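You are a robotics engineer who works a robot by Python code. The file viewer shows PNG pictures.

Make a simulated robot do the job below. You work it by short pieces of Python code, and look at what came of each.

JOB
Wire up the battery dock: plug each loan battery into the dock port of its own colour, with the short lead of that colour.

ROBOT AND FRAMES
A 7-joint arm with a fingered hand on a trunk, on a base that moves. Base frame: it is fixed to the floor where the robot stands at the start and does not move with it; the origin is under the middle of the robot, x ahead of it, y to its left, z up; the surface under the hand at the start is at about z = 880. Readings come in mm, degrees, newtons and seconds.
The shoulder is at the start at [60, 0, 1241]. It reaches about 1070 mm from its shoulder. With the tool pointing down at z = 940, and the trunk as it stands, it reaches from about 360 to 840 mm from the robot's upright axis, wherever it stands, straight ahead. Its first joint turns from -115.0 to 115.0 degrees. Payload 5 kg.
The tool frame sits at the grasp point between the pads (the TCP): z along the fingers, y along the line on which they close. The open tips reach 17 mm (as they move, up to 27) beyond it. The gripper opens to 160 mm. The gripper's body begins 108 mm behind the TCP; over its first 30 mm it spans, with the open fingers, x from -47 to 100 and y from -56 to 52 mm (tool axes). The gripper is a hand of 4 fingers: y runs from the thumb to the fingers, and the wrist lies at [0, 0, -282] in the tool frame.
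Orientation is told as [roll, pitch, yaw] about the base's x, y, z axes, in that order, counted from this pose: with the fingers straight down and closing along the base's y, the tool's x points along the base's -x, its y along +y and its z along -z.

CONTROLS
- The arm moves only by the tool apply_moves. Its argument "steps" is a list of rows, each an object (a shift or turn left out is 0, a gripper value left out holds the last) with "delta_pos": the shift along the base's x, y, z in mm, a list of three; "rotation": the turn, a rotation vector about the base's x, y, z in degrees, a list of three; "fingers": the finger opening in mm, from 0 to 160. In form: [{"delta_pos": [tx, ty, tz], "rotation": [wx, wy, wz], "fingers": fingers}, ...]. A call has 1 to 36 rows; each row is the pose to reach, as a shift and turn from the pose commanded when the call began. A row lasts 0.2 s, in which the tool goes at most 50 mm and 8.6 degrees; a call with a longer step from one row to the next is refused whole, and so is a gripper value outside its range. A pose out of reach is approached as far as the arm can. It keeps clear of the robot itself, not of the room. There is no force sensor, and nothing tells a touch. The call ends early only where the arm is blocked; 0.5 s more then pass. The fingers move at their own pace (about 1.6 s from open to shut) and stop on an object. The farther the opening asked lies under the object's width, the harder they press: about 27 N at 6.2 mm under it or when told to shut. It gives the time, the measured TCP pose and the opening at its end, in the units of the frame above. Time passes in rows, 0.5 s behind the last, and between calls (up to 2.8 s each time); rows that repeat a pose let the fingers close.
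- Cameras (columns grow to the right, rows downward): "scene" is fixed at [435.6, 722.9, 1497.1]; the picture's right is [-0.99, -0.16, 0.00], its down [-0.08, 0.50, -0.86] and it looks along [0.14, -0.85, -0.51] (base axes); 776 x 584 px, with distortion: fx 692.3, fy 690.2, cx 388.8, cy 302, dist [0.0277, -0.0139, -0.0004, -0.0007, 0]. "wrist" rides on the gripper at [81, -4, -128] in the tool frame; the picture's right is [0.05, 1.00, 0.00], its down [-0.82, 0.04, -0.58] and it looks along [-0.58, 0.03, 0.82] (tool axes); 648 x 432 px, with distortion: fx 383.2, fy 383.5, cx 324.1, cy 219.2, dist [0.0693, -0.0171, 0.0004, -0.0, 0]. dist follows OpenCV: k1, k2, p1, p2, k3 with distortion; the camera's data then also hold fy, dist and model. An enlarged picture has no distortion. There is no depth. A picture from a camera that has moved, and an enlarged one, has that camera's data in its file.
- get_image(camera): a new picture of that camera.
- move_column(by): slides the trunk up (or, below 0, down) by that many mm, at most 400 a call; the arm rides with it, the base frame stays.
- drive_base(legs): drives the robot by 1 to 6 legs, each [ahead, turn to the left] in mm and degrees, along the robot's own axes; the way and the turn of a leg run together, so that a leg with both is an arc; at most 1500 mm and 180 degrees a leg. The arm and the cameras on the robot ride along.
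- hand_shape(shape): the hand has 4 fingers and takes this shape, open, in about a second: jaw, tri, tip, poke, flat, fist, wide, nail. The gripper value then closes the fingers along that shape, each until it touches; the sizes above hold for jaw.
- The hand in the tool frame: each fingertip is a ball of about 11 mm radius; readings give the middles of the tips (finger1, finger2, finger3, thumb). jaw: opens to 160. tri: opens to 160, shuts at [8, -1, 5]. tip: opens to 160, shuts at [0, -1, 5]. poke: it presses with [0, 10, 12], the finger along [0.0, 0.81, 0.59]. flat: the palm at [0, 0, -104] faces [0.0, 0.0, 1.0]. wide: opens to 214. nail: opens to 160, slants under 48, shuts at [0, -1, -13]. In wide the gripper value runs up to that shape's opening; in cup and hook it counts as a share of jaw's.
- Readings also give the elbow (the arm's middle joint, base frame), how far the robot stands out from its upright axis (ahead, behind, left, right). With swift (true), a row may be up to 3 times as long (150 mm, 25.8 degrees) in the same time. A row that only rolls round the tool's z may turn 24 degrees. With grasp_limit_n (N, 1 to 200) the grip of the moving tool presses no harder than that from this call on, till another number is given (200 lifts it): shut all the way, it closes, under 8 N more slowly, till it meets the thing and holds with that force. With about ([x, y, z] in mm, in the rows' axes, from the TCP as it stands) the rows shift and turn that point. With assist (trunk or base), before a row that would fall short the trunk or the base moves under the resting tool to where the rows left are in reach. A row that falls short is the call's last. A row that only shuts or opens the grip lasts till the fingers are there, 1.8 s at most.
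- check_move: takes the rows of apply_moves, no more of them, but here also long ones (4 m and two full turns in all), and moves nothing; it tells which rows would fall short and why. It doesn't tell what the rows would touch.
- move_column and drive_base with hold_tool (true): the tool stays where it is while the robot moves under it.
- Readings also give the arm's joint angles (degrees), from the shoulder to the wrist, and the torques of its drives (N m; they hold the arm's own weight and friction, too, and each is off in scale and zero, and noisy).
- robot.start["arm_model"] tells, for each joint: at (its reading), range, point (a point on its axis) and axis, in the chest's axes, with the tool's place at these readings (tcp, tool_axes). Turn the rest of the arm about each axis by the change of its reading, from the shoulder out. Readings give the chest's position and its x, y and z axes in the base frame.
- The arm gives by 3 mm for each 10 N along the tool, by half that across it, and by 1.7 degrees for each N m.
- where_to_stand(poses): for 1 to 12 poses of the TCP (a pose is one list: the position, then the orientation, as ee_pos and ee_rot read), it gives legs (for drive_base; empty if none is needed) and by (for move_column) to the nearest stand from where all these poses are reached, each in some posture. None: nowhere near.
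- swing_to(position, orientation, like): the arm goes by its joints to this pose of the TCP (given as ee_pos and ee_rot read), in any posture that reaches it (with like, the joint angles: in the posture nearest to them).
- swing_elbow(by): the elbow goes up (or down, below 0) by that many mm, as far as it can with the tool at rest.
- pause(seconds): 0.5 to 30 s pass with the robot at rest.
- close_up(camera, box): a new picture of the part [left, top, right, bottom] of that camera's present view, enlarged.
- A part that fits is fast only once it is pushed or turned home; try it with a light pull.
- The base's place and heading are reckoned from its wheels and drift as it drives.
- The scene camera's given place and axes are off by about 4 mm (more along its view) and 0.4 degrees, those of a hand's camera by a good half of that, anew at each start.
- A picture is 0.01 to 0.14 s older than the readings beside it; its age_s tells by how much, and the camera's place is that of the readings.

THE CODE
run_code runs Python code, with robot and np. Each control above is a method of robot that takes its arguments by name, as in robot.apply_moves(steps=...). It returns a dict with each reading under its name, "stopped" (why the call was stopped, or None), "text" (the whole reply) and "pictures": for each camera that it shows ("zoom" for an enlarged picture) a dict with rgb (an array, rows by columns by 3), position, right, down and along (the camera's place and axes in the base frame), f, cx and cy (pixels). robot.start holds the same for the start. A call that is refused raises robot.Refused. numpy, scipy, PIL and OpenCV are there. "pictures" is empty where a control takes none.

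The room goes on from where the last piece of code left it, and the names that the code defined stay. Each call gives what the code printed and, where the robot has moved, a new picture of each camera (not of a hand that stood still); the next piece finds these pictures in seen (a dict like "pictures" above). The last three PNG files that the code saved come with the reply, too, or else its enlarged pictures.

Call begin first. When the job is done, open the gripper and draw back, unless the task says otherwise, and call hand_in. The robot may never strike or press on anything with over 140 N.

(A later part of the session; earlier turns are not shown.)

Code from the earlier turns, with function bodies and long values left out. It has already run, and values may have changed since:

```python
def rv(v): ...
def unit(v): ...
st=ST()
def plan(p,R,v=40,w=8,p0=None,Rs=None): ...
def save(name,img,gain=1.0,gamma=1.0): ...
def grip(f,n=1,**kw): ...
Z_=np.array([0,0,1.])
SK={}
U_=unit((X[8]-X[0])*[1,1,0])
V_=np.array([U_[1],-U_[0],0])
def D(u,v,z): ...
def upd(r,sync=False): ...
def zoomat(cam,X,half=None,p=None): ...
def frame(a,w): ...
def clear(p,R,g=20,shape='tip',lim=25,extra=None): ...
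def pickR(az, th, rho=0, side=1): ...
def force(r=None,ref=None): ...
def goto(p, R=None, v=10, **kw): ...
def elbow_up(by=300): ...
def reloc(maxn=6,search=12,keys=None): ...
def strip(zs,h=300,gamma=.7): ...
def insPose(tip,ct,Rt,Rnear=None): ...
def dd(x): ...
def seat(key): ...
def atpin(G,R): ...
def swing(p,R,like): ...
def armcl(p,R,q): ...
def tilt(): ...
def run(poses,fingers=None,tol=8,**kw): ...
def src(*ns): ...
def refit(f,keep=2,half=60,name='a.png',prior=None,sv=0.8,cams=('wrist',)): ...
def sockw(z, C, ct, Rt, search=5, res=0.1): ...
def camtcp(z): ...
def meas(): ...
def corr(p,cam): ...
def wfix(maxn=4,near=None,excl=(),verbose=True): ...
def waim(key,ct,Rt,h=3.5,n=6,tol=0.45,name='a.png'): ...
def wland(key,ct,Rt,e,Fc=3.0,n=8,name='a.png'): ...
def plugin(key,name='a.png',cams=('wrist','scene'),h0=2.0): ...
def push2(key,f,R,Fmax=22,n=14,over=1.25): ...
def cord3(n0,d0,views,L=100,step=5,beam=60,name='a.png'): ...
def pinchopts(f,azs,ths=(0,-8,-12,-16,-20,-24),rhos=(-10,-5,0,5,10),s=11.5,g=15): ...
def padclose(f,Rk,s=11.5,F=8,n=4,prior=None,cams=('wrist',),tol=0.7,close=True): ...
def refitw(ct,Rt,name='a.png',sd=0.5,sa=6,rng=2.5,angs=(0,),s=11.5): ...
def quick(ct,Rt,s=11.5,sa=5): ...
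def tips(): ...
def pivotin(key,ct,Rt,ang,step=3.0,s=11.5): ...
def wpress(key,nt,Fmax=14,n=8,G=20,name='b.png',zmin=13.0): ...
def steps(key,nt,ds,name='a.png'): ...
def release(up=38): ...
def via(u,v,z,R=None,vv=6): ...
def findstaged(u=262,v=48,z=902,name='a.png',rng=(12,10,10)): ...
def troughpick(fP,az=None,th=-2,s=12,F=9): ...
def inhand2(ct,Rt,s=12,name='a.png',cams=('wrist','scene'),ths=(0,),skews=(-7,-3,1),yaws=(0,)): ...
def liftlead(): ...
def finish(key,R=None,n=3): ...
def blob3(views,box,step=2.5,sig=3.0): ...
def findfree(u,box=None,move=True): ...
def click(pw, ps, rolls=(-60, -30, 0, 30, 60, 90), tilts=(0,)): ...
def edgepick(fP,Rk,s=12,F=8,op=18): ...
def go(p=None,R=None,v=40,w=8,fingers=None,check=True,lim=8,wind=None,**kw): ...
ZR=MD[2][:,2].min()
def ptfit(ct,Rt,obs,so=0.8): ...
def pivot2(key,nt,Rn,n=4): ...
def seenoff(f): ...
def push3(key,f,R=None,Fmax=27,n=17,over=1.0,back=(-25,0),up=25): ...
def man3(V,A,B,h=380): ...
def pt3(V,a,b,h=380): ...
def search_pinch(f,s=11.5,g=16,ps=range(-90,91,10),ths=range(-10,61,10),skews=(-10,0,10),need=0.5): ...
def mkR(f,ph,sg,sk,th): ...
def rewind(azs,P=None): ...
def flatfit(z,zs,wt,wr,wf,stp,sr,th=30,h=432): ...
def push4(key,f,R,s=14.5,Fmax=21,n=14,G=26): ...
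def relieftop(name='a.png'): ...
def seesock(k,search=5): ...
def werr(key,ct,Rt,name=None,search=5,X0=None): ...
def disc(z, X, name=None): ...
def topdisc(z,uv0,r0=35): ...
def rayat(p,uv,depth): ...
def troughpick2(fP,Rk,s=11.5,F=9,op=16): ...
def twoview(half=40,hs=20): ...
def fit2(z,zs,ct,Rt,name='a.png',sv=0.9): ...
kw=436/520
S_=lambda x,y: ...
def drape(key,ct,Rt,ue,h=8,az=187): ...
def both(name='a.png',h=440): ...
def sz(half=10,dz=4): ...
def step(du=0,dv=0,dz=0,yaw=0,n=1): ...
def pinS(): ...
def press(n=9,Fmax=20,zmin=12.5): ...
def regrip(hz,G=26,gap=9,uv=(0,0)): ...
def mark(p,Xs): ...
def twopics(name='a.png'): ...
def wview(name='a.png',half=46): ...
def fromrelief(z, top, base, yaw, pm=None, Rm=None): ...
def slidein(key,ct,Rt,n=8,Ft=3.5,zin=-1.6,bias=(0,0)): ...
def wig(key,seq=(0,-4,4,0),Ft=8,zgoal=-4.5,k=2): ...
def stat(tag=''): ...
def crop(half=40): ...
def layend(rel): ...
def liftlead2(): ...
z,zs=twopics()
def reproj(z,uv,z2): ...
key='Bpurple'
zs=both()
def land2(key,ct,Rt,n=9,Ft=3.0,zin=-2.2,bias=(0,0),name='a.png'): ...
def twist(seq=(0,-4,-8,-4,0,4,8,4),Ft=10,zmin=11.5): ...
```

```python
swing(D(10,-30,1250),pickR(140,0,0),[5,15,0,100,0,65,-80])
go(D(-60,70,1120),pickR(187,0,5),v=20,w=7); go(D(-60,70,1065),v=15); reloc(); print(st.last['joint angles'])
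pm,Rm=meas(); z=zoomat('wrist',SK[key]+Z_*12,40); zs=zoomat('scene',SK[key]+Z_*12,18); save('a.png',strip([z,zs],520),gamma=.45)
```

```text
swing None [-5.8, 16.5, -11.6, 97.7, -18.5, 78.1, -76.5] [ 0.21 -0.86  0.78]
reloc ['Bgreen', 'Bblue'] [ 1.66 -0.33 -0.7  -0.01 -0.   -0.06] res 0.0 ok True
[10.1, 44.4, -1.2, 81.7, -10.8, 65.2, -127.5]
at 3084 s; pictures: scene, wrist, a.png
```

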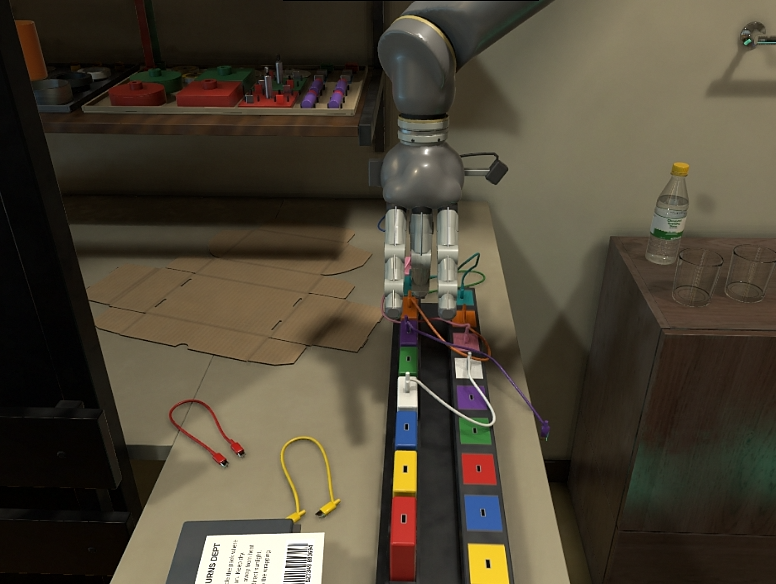

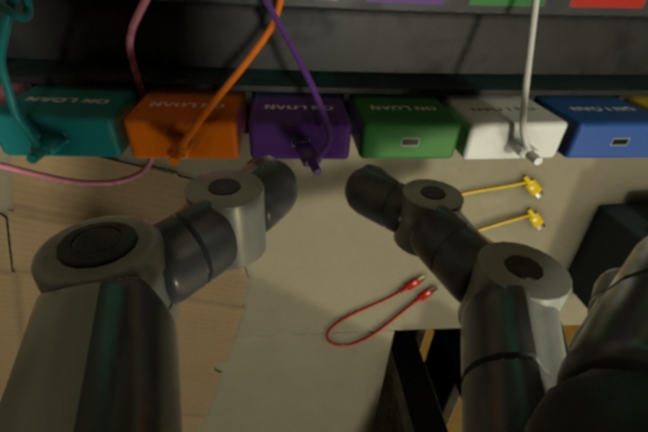

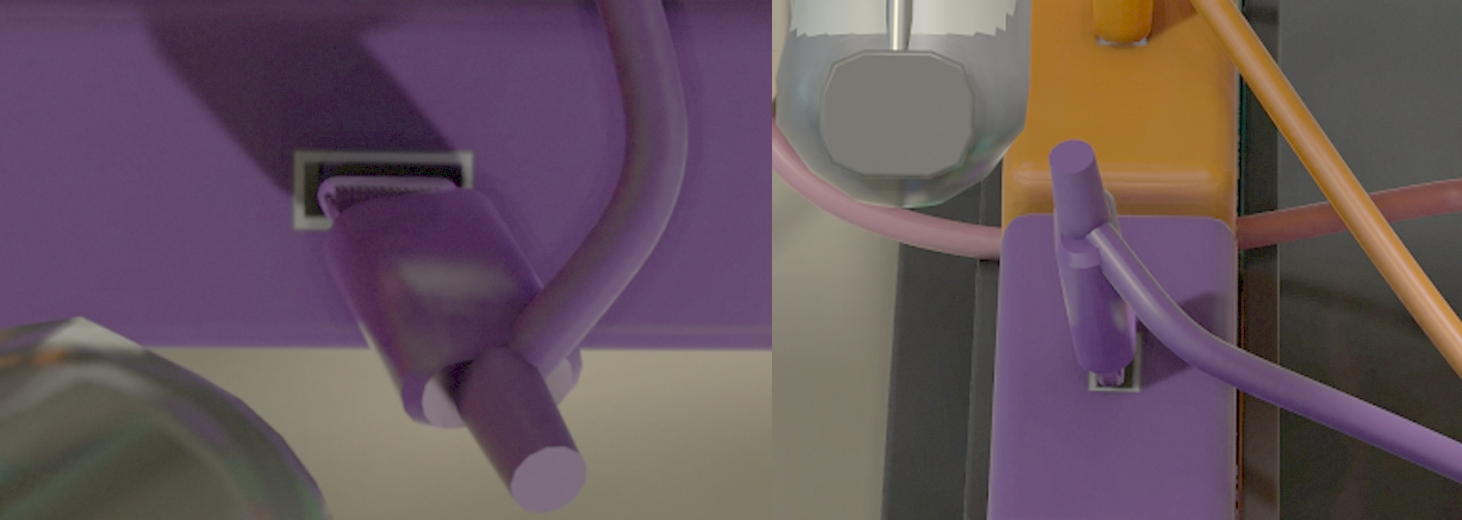

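```python
a0=unit(-Z_-U_*0.22-V_*0.16); c0=SK[key]-a0*3; R0_=frame(a0,U_)
obs=[(z,[0,0,ZR],np.array([548,480])*kw),(zs,[0,0,ZR],S_(1073,156)),(z,[-5.3,0,-0.3],np.array([326,243])*kw),(z,[-5.3,0,-16.2],np.array([405,398])*kw),(zs,[5.3,0,-0.2],S_(1104,370))]
c1,R1=ptfit(Rm.T@(c0-pm),Rm.T@R0_,obs,so=0.5); c1,R1=fit2(z,zs,c1,R1,sv=0.5)
f=dict(c=pm+Rm@c1,R=Rm@R1,offs=[np.zeros(3)]); print(dd(f['c']-SK[key]),np.degrees(-dd(f['R'][:,2])),dd(f['c']-16.5*f['R'][:,2]-SK[key])); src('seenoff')
```

```text
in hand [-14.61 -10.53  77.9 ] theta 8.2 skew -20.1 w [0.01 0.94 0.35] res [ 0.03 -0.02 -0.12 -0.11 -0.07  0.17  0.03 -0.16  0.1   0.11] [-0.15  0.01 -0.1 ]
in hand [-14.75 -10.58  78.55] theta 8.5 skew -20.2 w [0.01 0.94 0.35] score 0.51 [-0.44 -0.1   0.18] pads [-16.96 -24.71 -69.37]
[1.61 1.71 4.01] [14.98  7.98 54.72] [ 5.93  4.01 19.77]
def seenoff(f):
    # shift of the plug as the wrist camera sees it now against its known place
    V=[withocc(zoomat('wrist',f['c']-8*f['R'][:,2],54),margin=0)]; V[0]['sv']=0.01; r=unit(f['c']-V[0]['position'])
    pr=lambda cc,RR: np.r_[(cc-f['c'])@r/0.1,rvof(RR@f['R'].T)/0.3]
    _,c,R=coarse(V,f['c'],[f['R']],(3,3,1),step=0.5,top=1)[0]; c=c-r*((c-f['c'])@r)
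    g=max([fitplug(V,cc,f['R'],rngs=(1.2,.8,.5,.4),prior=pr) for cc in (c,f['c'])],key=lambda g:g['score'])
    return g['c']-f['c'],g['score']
at 3084 s; pictures: a.png
```

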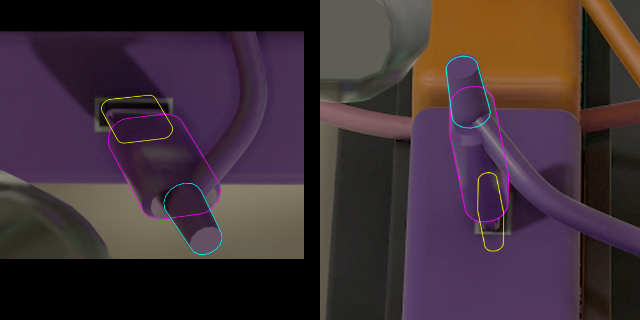

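```python
R=pickR(187,0,4); Gp=f['c']-13.5*f['R'][:,2]; p=atpin(Gp,R); grip(20,1)
goto(p+Z_*30,R,v=15,check=False); goto(p+Z_*4,R,v=10,check=False)
for i in range(3):
    o,sc=seenoff(f); e=p+(o if sc>0.25 else 0)-meas()[0]
    if np.linalg.norm(e)<0.9: break
    run(plan(st.p+e*0.8,R,v=6),tol=12)
print(dd(e),dd(o),sc); r=grip(0,2,grasp_limit_n=5); print(r['finger_gap'],pinS()); st.ref=st.last; z1=zoomat('wrist',SK[key]+Z_*12,50)
lat=-(Gp-SK[key])*[1,1,0]
for i in range(3): run([(st.p+lat/3-0.4*Z_,st.R)],tol=14); print(pinS().round(1),dd(force(ref=st.ref)).round(1))
z2=zoomat('wrist',SK[key]+Z_*12,50); grip(0,1,grasp_limit_n=16); ims=press(n=8,Fmax=14,zmin=13.6); z3=zoomat('wrist',SK[key]+Z_*12,50)
save('a.png',strip([z1,z2,z3],310),gamma=.45)
```

```text
[0.5  1.16 0.42] [-0.44 -0.18 -0.14] 0.5596167956174024
3.9 [ 4.05  3.32 16.4 ]
[ 3.1  2.  16.8] [1.5 0.9 0. ]
[ 0.5  1.4 16.7] [2.4 1.3 1.7]
[-1.2  0.8 17. ] [2.8 0.8 1.5]
  pinch-S [-1.   1.4 15.2] F [2.3 0.2 2.4] 3.4
  pinch-S [-1.6  0.3 15.5] F [2.  1.6 3.5] 3.4
  pinch-S [-1.6  1.5 14.7] F [2.  0.9 6.3] 4.1
  pinch-S [-0.8  1.1 14.4] F [2.  0.9 8.9] 3.7
  pinch-S [-0.9  1.2 14.1] F [ 2.2  0.7 10.7] 3.7
  pinch-S [-2.2  0.4 13.2] F [ 2.2  0.5 12.8] 4.3
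at 3095 s; pictures: scene, wrist, a.png
```

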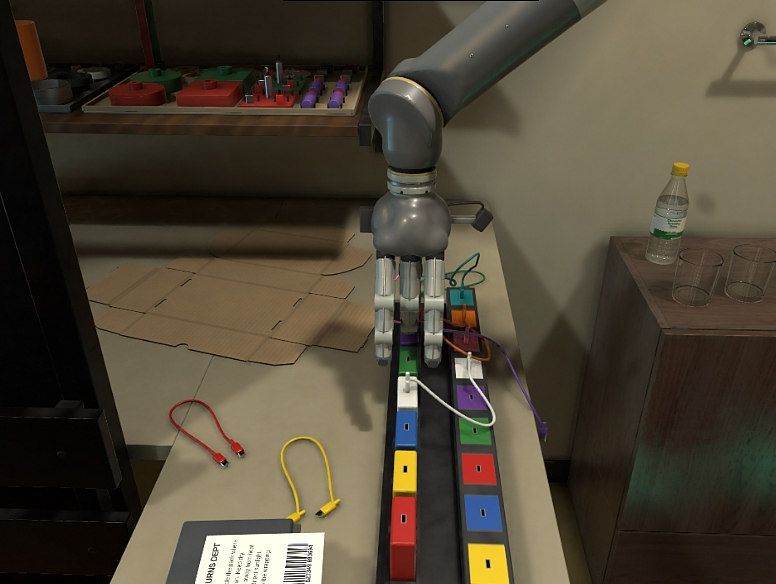

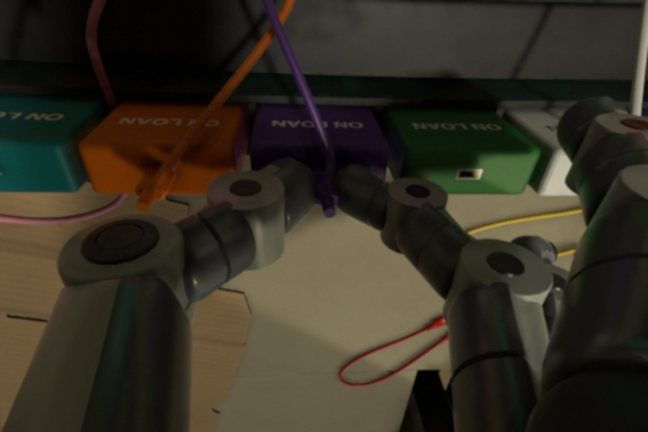

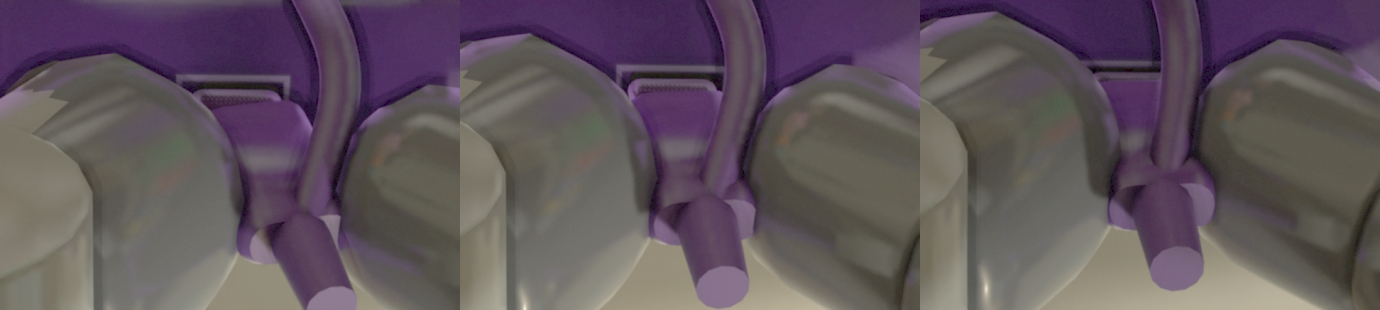

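```python
release(52); f=plugin(key,name='b.png')
if f['c'][2]-SK[key][2]<3.0 and f['score']>0.3 and np.abs(f['R'][:2,2]).max()<0.16:
    push3(key,f,back=(0,0)); f=plugin(key)
```

```text
cmd-meas [ 0.82  0.33 -5.16]
Bpurple showing 4.2 lean u,v [3.7 0.7] rear [ 1.26  0.11 20.65] score 0.52
at 3099 s; pictures: scene, wrist, b.png
```

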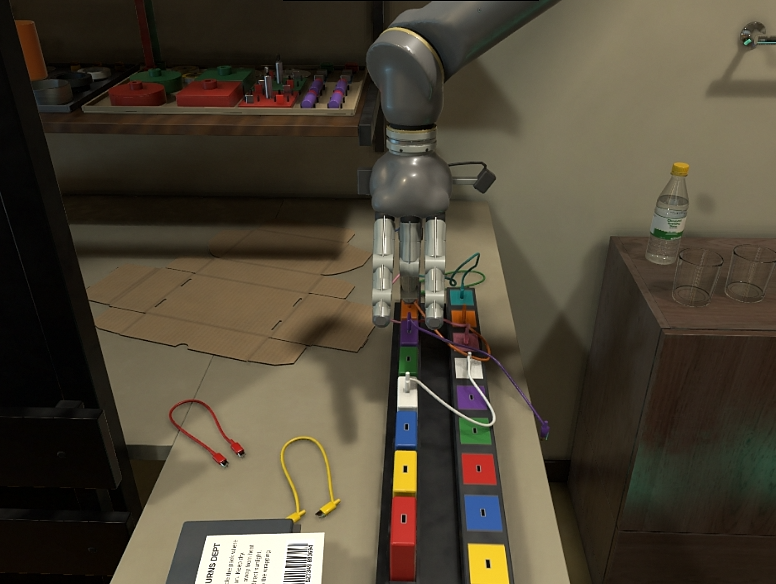

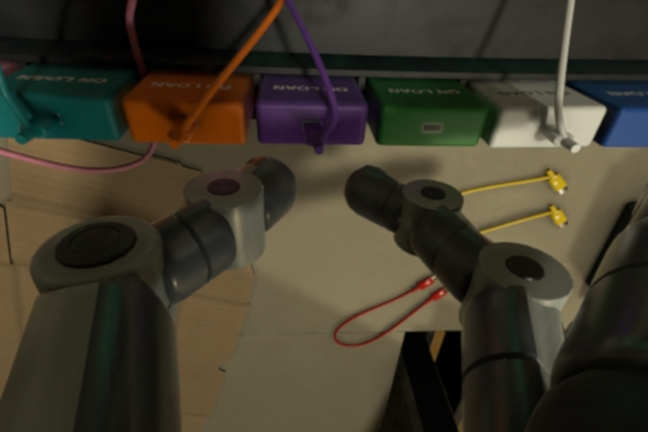

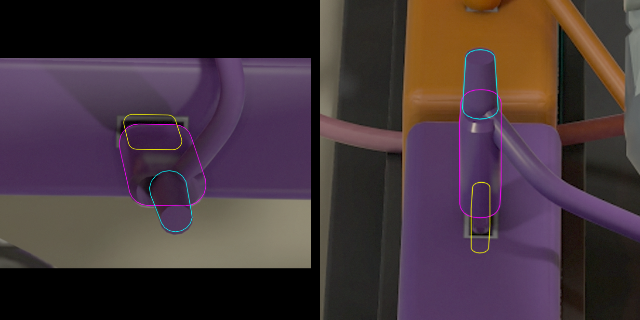

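```python
push3(key,f,back=(0,0),n=20); f=plugin(key)
```

```text
centre [ 0.   0.4 -0.1] [-0.9  0.4  0.1] 0.44
   [(40.7, 0, 0, 0), (39.6, -1, 0, 0), (37.6, -1, 0, 0), (36.6, 1, 0, 0), (36.4, 3, 0, 0), (35.9, 3, -1, 1), (35.7, 4, -1, 0), (35.5, 5, -2, 0), (35.3, 9, -2, -1), (34.9, 10, -3, -1), (34.7, 10, -3, -1), (33.8, 10, -4, 0), (31.7, 10, -4, 0), (31.5, 14, -3, -1), (31.1, 16, -3, -1), (31.4, 20, -3, -1), (31.3, 20, -3, -1), (31.2, 23, -4, -1), (31.0, 25, -2, -2), (30.7, 28, -2, -1)]
Bpurple showing 0.1 lean u,v [ 0.2 -0. ] rear [ 0.43 -0.04 16.56] score 0.55
at 3119 s; pictures: scene, wrist, a.png
```

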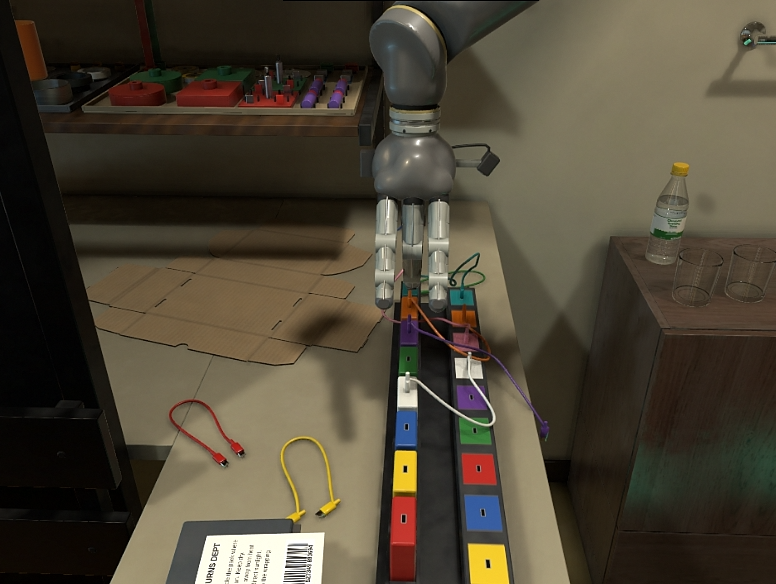

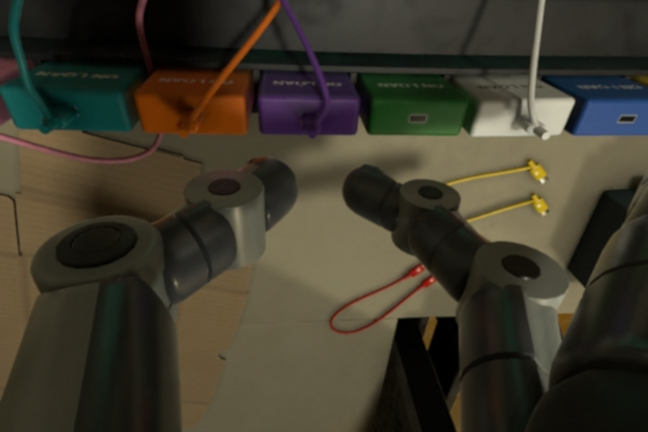

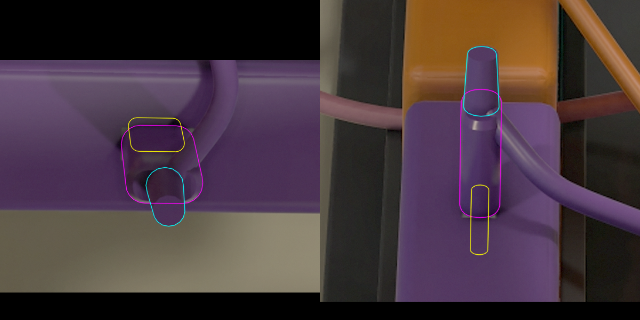

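```python
seat(key); go(D(-40,0,1085),v=20); reloc(); go(D(-10,-150,1050),pickR(187,-12,0),v=20,w=5); go(D(-10,-150,1000),v=20); upd(robot.pause(seconds=1)); print(st.last['joint angles'])
```

```text
reloc ['Ppurple', 'Pgreen', 'Pred', 'Pblue', 'Bblue', 'Byellow'] [-0.42  0.11  0.14  0.02 -0.06 -0.02] res 1.2 ok True
[15.9, 22.9, 4.9, 138.5, 8.7, 8.5, -119.3]
at 3124 s; pictures: scene, wrist, 6908_zoom.png, 6909_zoom.png, 6910_zoom.png
```

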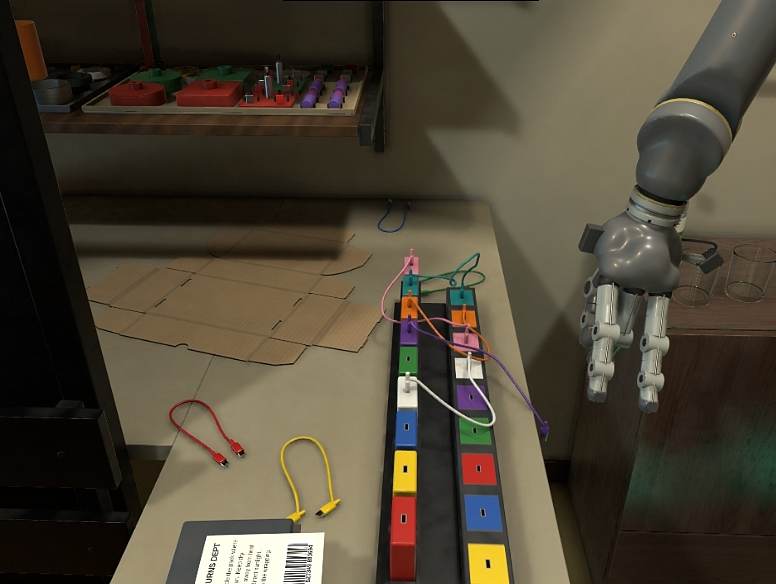

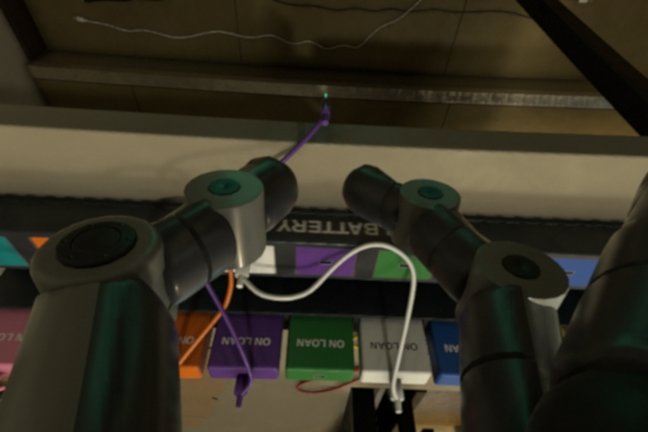

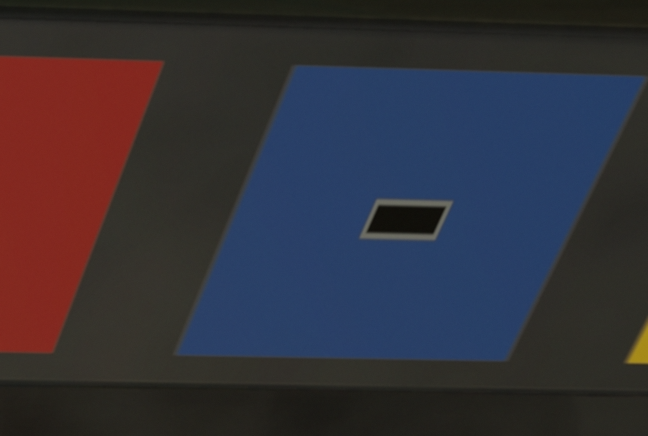

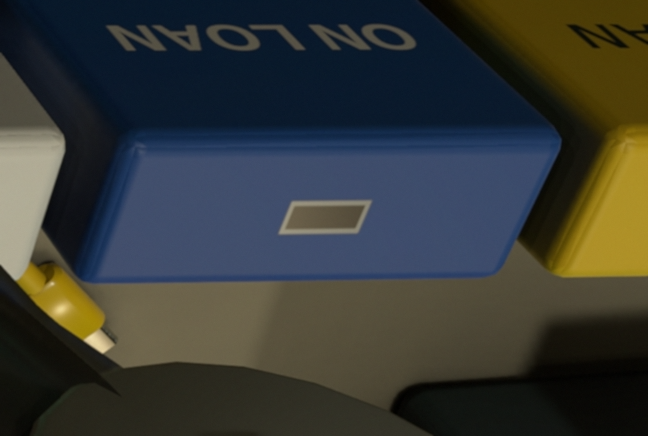

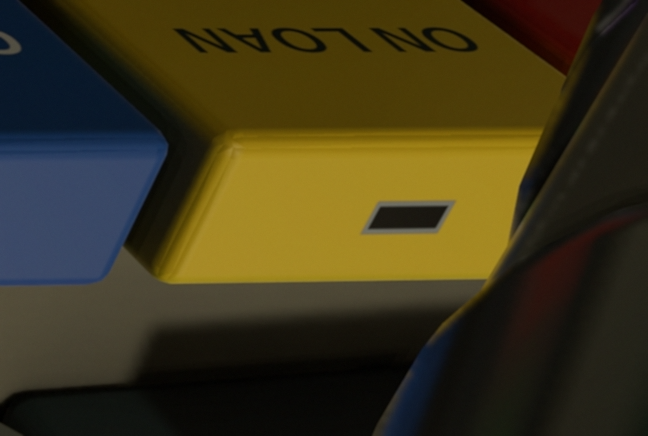

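```python
fP=click((326,110),(545,431),rolls=(-75,-60,-45,-30,0,30,45,60,75,90))
pinchopts(fP,range(175,215,3),ths=(-6,-10,-14),rhos=(0,4,8,12,16))
```

```text
[  -6.14 -103.83  861.21] [0.11, 0.11]
plug c [  -6.49 -103.36  851.2 ] a [-0.01 -0.01 -1.  ] w [ 0.05 -1.    0.01] score 0.60 offs [-0.03 -0.05  0.05]
[(3.2, 184, -6, 12, 90, ['finger']), (3.2, 184, -6, 16, 90, ['finger']), (2.9, 184, -6, 8, 90, ['finger']), (2.9, 187, -6, 8, 87, ['thumb'])]
[(3.6, 184, -10, 16, 90, ['finger']), (3.5, 184, -10, 4, 90, ['finger']), (3.5, 184, -10, 8, 90, ['finger']), (3.5, 184, -10, 12, 90, ['finger'])]
[(3.5, 184, -14, 8, 90, ['finger']), (3.5, 184, -14, 12, 90, ['finger']), (3.5, 184, -14, 16, 90, ['finger']), (3.4, 184, -14, 4, 90, ['finger'])]
at 3124 s; pictures: a.png
```

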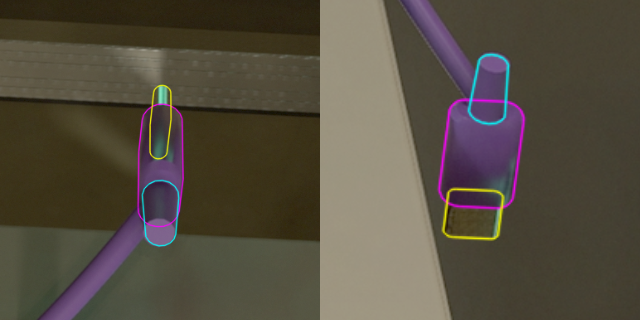

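```python
pinchopts(fP,range(-8,23,3),ths=(0,4,8,12),rhos=(0,4,8,12,16))
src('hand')
```

```text
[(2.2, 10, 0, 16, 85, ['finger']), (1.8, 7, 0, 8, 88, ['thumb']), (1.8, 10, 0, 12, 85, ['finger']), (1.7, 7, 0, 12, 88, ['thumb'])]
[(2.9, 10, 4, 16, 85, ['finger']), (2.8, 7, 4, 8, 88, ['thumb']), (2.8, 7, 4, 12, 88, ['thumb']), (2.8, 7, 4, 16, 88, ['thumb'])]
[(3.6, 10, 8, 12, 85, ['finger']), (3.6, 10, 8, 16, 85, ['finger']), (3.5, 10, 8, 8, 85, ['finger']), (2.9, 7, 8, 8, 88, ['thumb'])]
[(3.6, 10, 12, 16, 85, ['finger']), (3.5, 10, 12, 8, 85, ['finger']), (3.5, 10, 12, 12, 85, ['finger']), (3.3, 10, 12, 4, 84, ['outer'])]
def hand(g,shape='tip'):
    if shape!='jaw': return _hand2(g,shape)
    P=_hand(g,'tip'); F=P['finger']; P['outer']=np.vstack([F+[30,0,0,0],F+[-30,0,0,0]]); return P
at 3124 s; pictures: none, as the robot has not moved
```

```python
go(D(-10,-110,1080),pickR(187,0,0),v=20,w=4); go(D(-10,-110,1100),pickR(97,0,0),v=20); Rk=pickR(9,8,8); go(D(-6,-135,1080),Rk,v=20,fingers=15); print(st.last['joint angles'])
ct,Rt=edgepick(fP,Rk,s=12.3,F=10,op=15); print(st.last['joint angles'])
```

```text
[-45.2, 20.6, -53.8, 134.0, 17.6, 29.8, 47.8]
[(3.5, 'thumb', 'table'), (3.9, 'finger', 'table'), (10.6, 'outer', 'table')]
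refit c [  -6.29 -103.36  851.38] as seen now [  -4.93 -103.48  851.56] a [-0.01 -0.01 -1.  ] w [ 0.03 -1.    0.01] score 0.62
refit c [  -6.16 -103.36  851.57] as seen now [  -4.86 -102.61  851.34] a [-0.01 -0.01 -1.  ] w [ 0.03 -1.    0.01] score 0.67
  pinch error (tool) [12.41 -1.32  1.21]
refit c [  -6.18 -103.39  851.53] as seen now [  -4.99 -102.97  851.28] a [-0.   -0.01 -1.  ] w [ 0.03 -1.    0.01] score 0.65
  pinch error (tool) [ 1.79  0.09 -0.15]
refit c [  -6.18 -103.42  851.54] as seen now [  -5.05 -103.35  851.4 ] a [-0.   -0.01 -1.  ] w [ 0.03 -1.    0.01] score 0.64
  pinch error (tool) [0.47 0.13 0.43]
gap 0.0 [[29.7, 114.4, -6.0], [-0.4, 10.7, 7.5], [-30.2, 117.7, -9.1], [0.4, -13.7, 3.9]]
[-3.7, 45.5, -7.2, 127.0, 47.8, -2.4, 34.9]
at 3140 s; pictures: scene, wrist, b.png
```

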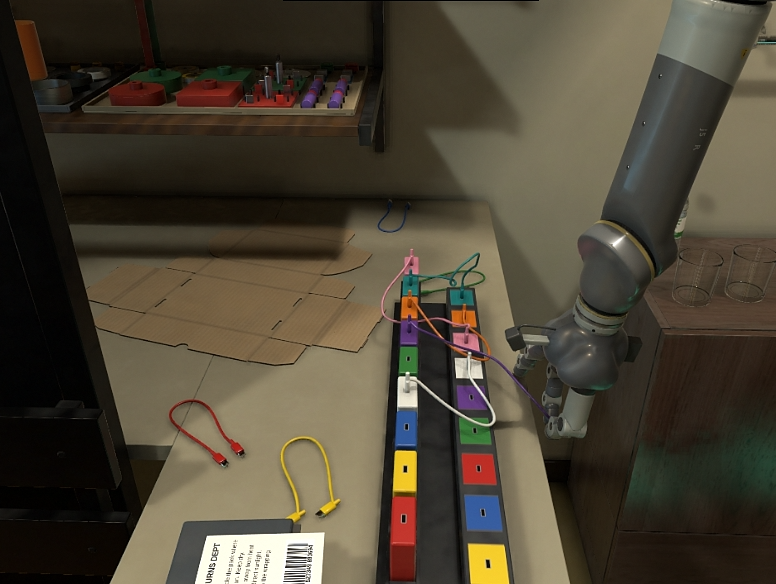

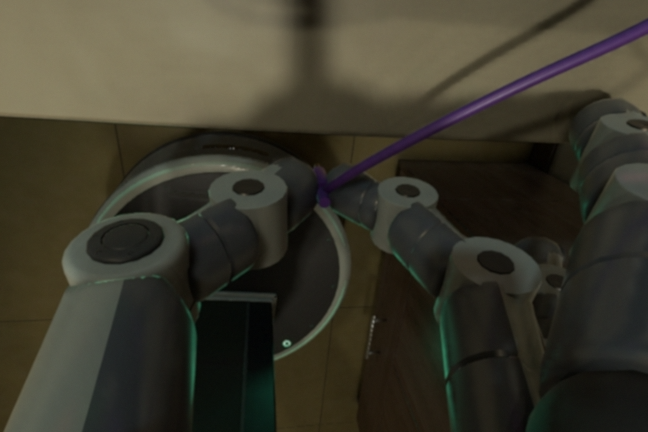

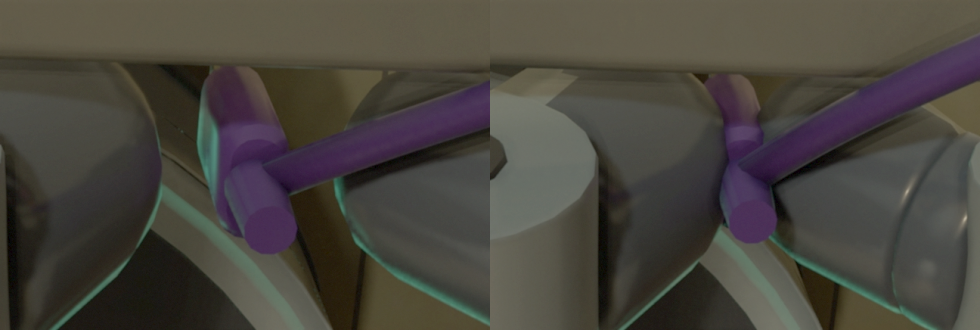

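```python
go(D(-6,-110,905),v=8,check=False); go(D(0,-95,975),pickR(0,4,3),v=10,w=3); print(st.last['joint angles'])
go(D(10,-70,1010),pickR(305,4,0),v=10,w=5); print(st.last['joint angles'],st.last['finger_gap']); upd(robot.pause(seconds=0.5)); z,zs=twopics()
```

```text
[-25.0, 37.8, -33.5, 123.6, 34.8, 29.3, 43.9]
[-40.8, 44.8, -52.6, 118.1, 39.2, 47.4, 90.5] 0.0
at 3147 s; pictures: scene, wrist, a.png
```

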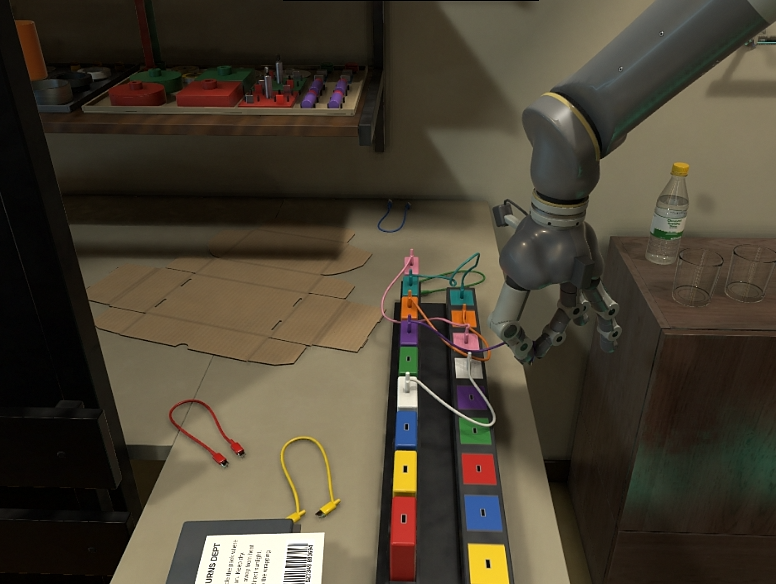

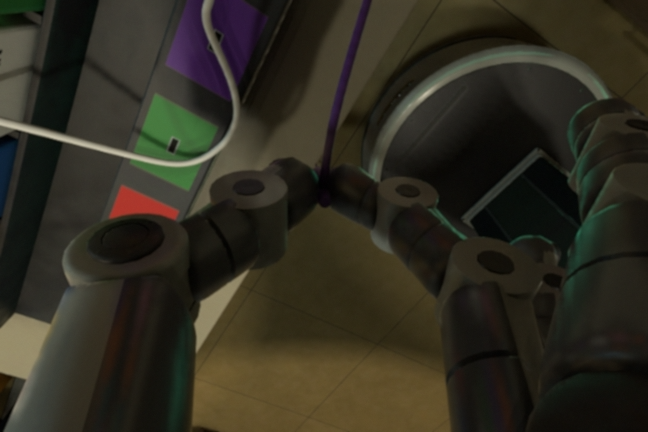

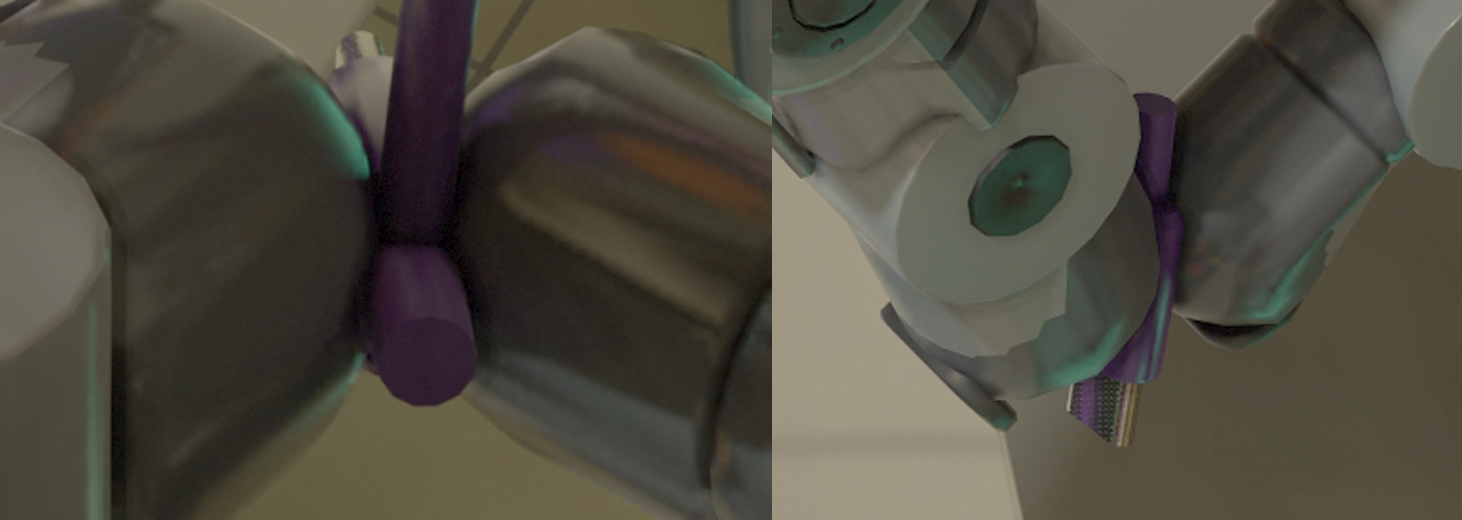

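```python
obs=[(z,[0,0,ZR],np.array([427,362])*kw),(z,[3.9,0,7.1],np.array([358,33])*kw),(zs,[0,0,ZR],S_(1153,104)),(zs,[-3.2,0,7.2],S_(1121,443)),(zs,[3.6,0,7.2],S_(1073,411))]
ct,Rt=ptfit(np.array([0,-2,17.]),frame(np.array([-0.15,-0.05,1.]),[1.,0,0]),obs,so=0.7)
c2,R2=fit2(z,zs,ct,Rt,sv=0.6); key='Ppurple'
ct=c2; Rt=frame(R2[:,2],[1.,0.01,0.15]); pI,RI=insPose(SK[key]+Z_*4,ct,Rt,pickR(277,0,0)); print(dd(RI[:,0]),dd(RI[:,1]),dd(RI[:,2]),clear(pI-Z_*8,RI,3,'tip',12))
```

```text
in hand [-0.84 -1.94 17.09] theta -8.1 skew -6.2 w [ 0.99 -0.03  0.14] res [ 0.09 -0.04 -0.09  0.07 -0.09  0.17 -0.06  0.03  0.12 -0.2 ] [-0.65  0.13  0.12]
in hand [-0.74 -2.09 17.09] theta -7.2 skew -6.8 w [0.98 0.14 0.14] score 0.54 [-0.64 -0.1   0.17] pads [ -0.89  -0.73 -12.07]
[-0.99  0.03  0.12] [-0.01 -0.99  0.12] [-0.13 -0.12 -0.99] [(-1.1, 'thumb', 'bats'), (2.8, 'thumb', 'dock'), (5.5, 'finger', 'dock')]
at 3147 s; pictures: a.png
```

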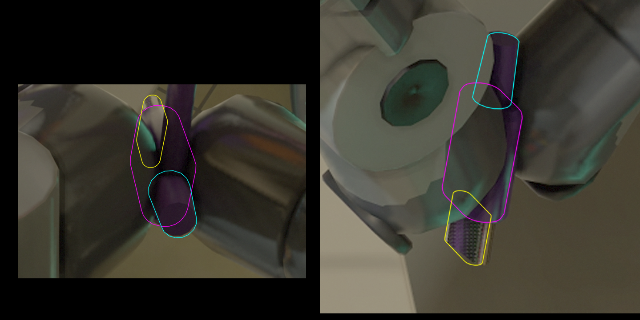

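```python
Rt=frame(R2[:,2],[1.,0.04,0.13]); pI,RI=insPose(SK[key]+Z_*9,ct,Rt,pickR(277,0,0))
sg=1 if dd(rv(U_*5)@Z_)[1]<0 else -1; Q=rv(U_*sg*2.5); tipI=SK[key]+Z_*9; pI=tipI+Q@(pI-tipI); RI=Q@RI; print(dd(RI[:,2]),clear(pI-Z_*13,RI,3,'tip',12),clear(pI+Z_*16+V_*10,RI,3,'tip',12))
go(D(10,-30,1015),RI,v=10,w=4); goto(pI+Z_*40+V_*10,RI,v=10,check=False); goto(pI+Z_*16+V_*10,RI,v=6,check=False); z1=zoomat('scene',SK[key]+Z_*20,36)
goto(pI+Z_*7+V_*3,RI,v=4,check=False); goto(pI,RI,v=4,check=False); st.ref=st.last
e,s,X=werr(key,ct,Rt); print(dd(e),dd(X-SK[key]),s); zs=both(); save('b.png',z1['rgb'],gamma=.6)
```

```text
[-0.13 -0.07 -0.99] [(2.9, 'thumb', 'bats'), (3.4, 'thumb', 'dock'), (5.0, 'finger', 'dock')] []
[-0.66 -1.73  8.8 ] [0.1 0.7 0. ] 1.381948709487915
at 3153 s; pictures: scene, wrist, a.png, b.png
```

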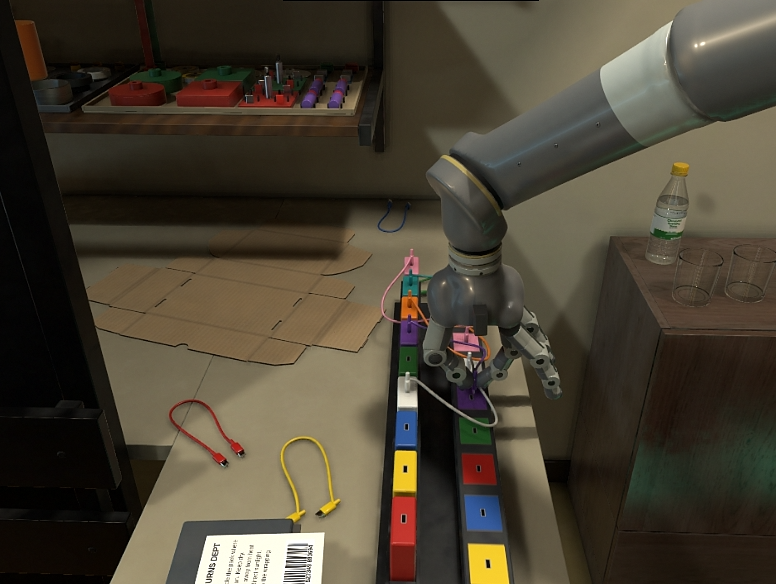

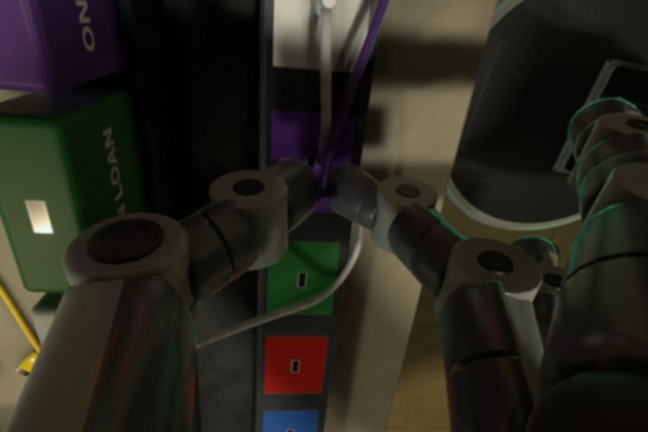

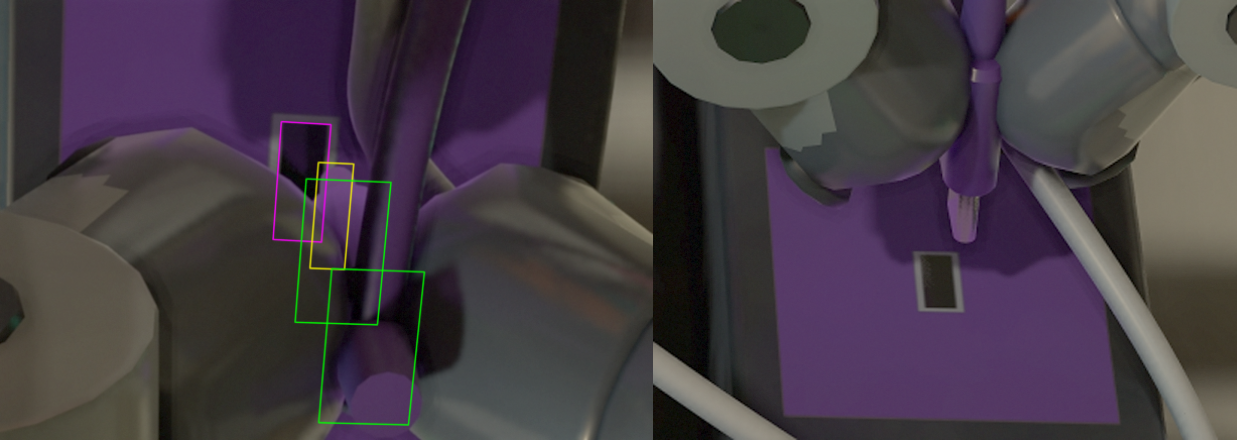

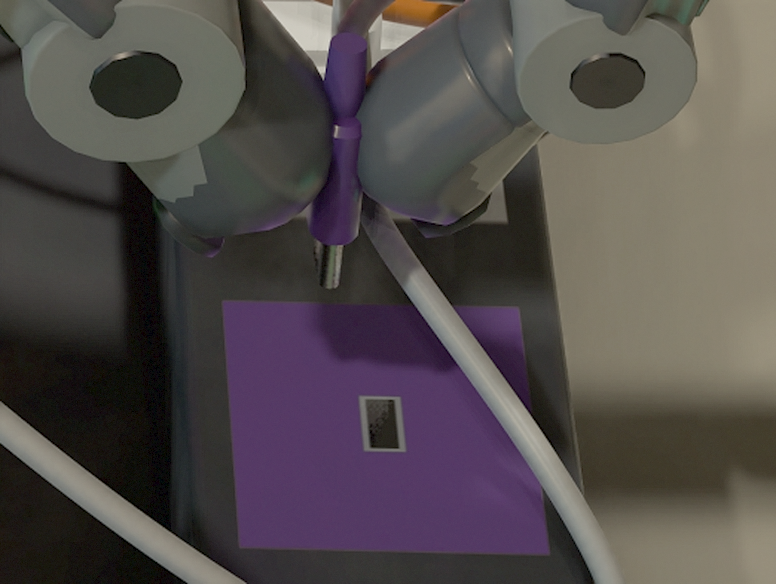

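```python
ims=[]
for d in ((0,1.5,-3,-4),(0,0,-2.2,0),(0,0,-1.5,0)):
    e,F=step(*d); ims.append(sz()); e,s,X=werr(key,ct,Rt,search=2,X0=st.X); print(dd(e).round(2),round(s,1))
save('a.png',np.hstack(ims),gamma=.8)
```

```text
tip-S [-0.2  0.2  5.6] F [-0.9  1.1 -2.6] 0.0
[-1.37 -0.3   5.64] 1.2
  tip-S [0.8 1.1 3.7] F [ 0.4 -0.3  0.4] 0.0
[-0.35 -0.12  3.75] 1.0
  tip-S [-0.3  2.4  2.7] F [ 0.4 -0.3  0.1] 0.0
[-0.21  1.5   2.75] 0.4
at 3155 s; pictures: scene, wrist, a.png
```

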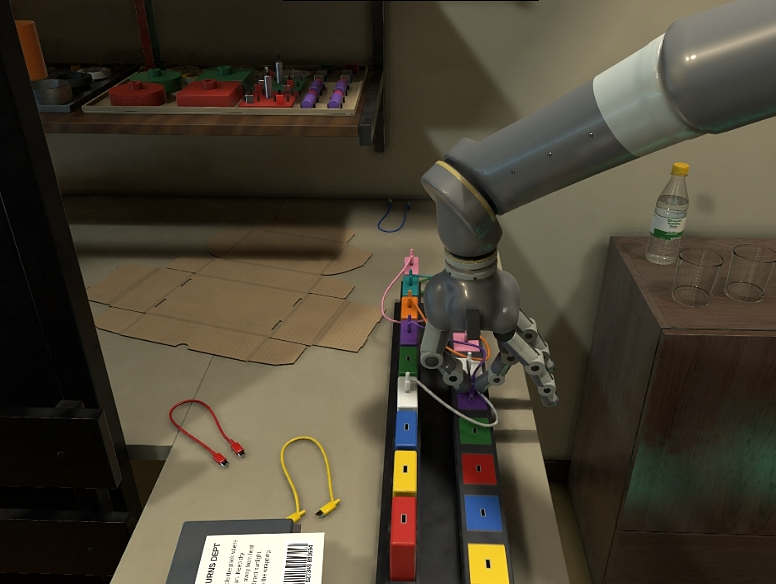

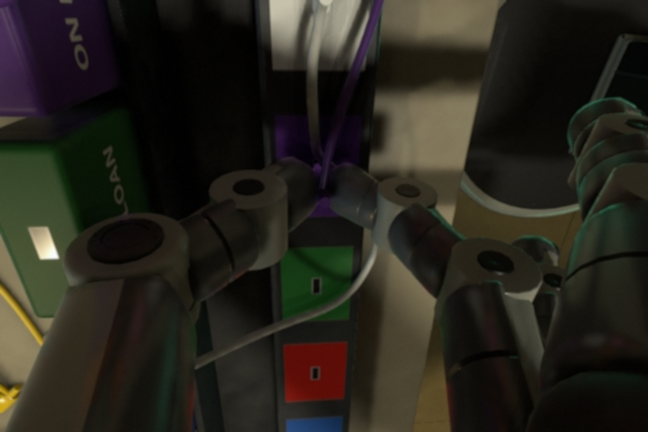

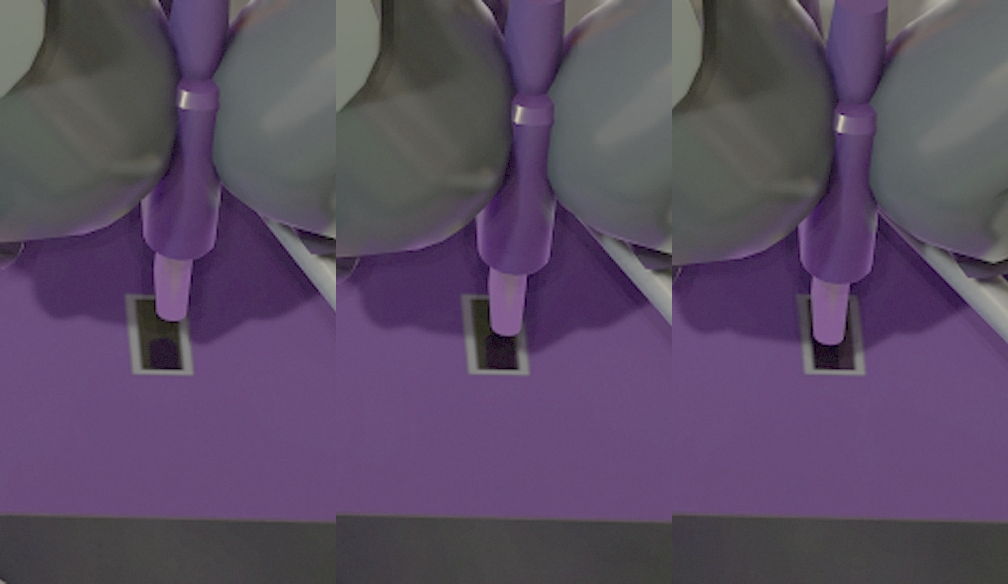

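```python
ims=[]
for d in ((0,-0.9,-0.8),(0,0,-1.1),(0,0,-1.1)):
    e,F=step(*d); ims.append(sz())
save('a.png',np.hstack(ims),gamma=.8)
```

```text
tip-S [ 0.9 -0.7  2.5] F [-0.2  0.5 -1.2] 0.0
  tip-S [ 0.7 -0.3  1.3] F [0.2 0.6 0.6] 0.0
  tip-S [0.3 0.4 0.7] F [0.1 0.4 1.1] 0.0
at 3156 s; pictures: scene, wrist, a.png
```

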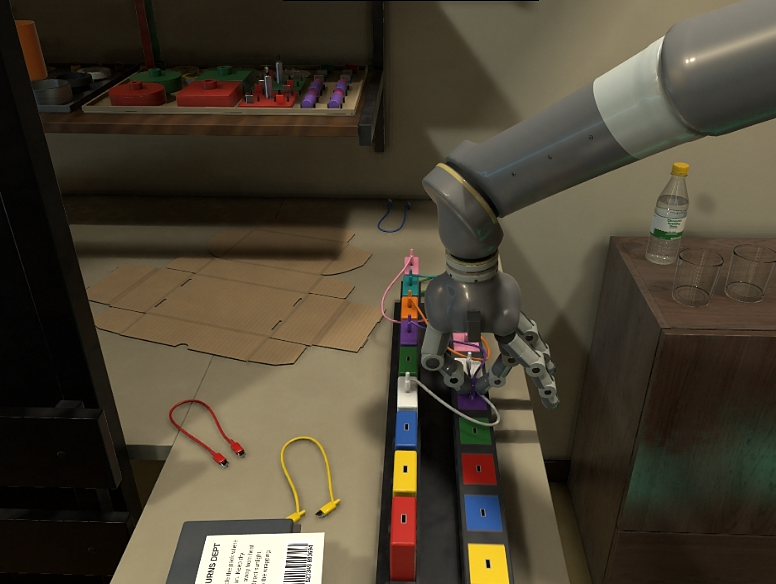

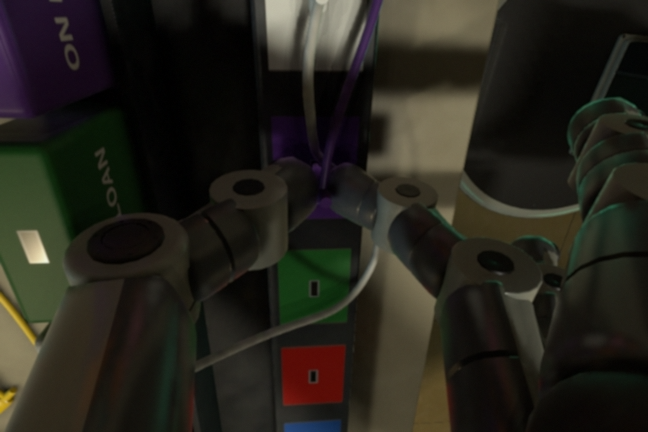

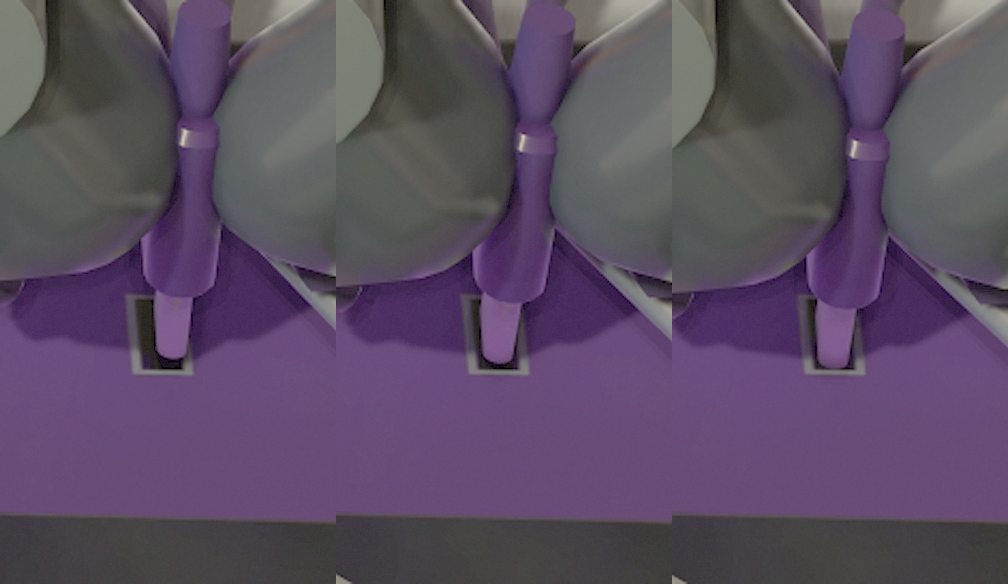

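```python
grip(0,1,grasp_limit_n=20); ims=press(n=10,Fmax=14,zmin=13.5); save('a.png',np.hstack(ims[-6:]),gamma=.8)
```

```text
pinch-S [ 1.1 -0.1 19. ] F [-0.9  2.4  0.6] 0.0
  pinch-S [ 0.9  0.2 18. ] F [-0.1 -0.1  6.2] 0.0
  pinch-S [ 0.5 -0.2 17.6] F [-1.3  2.8  5.3] 0.0
  pinch-S [ 0.8  0.  17.1] F [-0.5  1.5  6.7] 0.0
  pinch-S [ 0.9  0.  15.5] F [0.  0.4 9. ] 0.0
  pinch-S [ 0.8 -0.3 15.3] F [-1.   2.6  7.9] 0.0
  pinch-S [ 1.3  0.  14.5] F [-0.1  0.2 12. ] 0.0
  pinch-S [ 1.2  0.2 14. ] F [ 0.7 -1.4 14.7] 0.0
at 3160 s; pictures: scene, wrist, a.png
```

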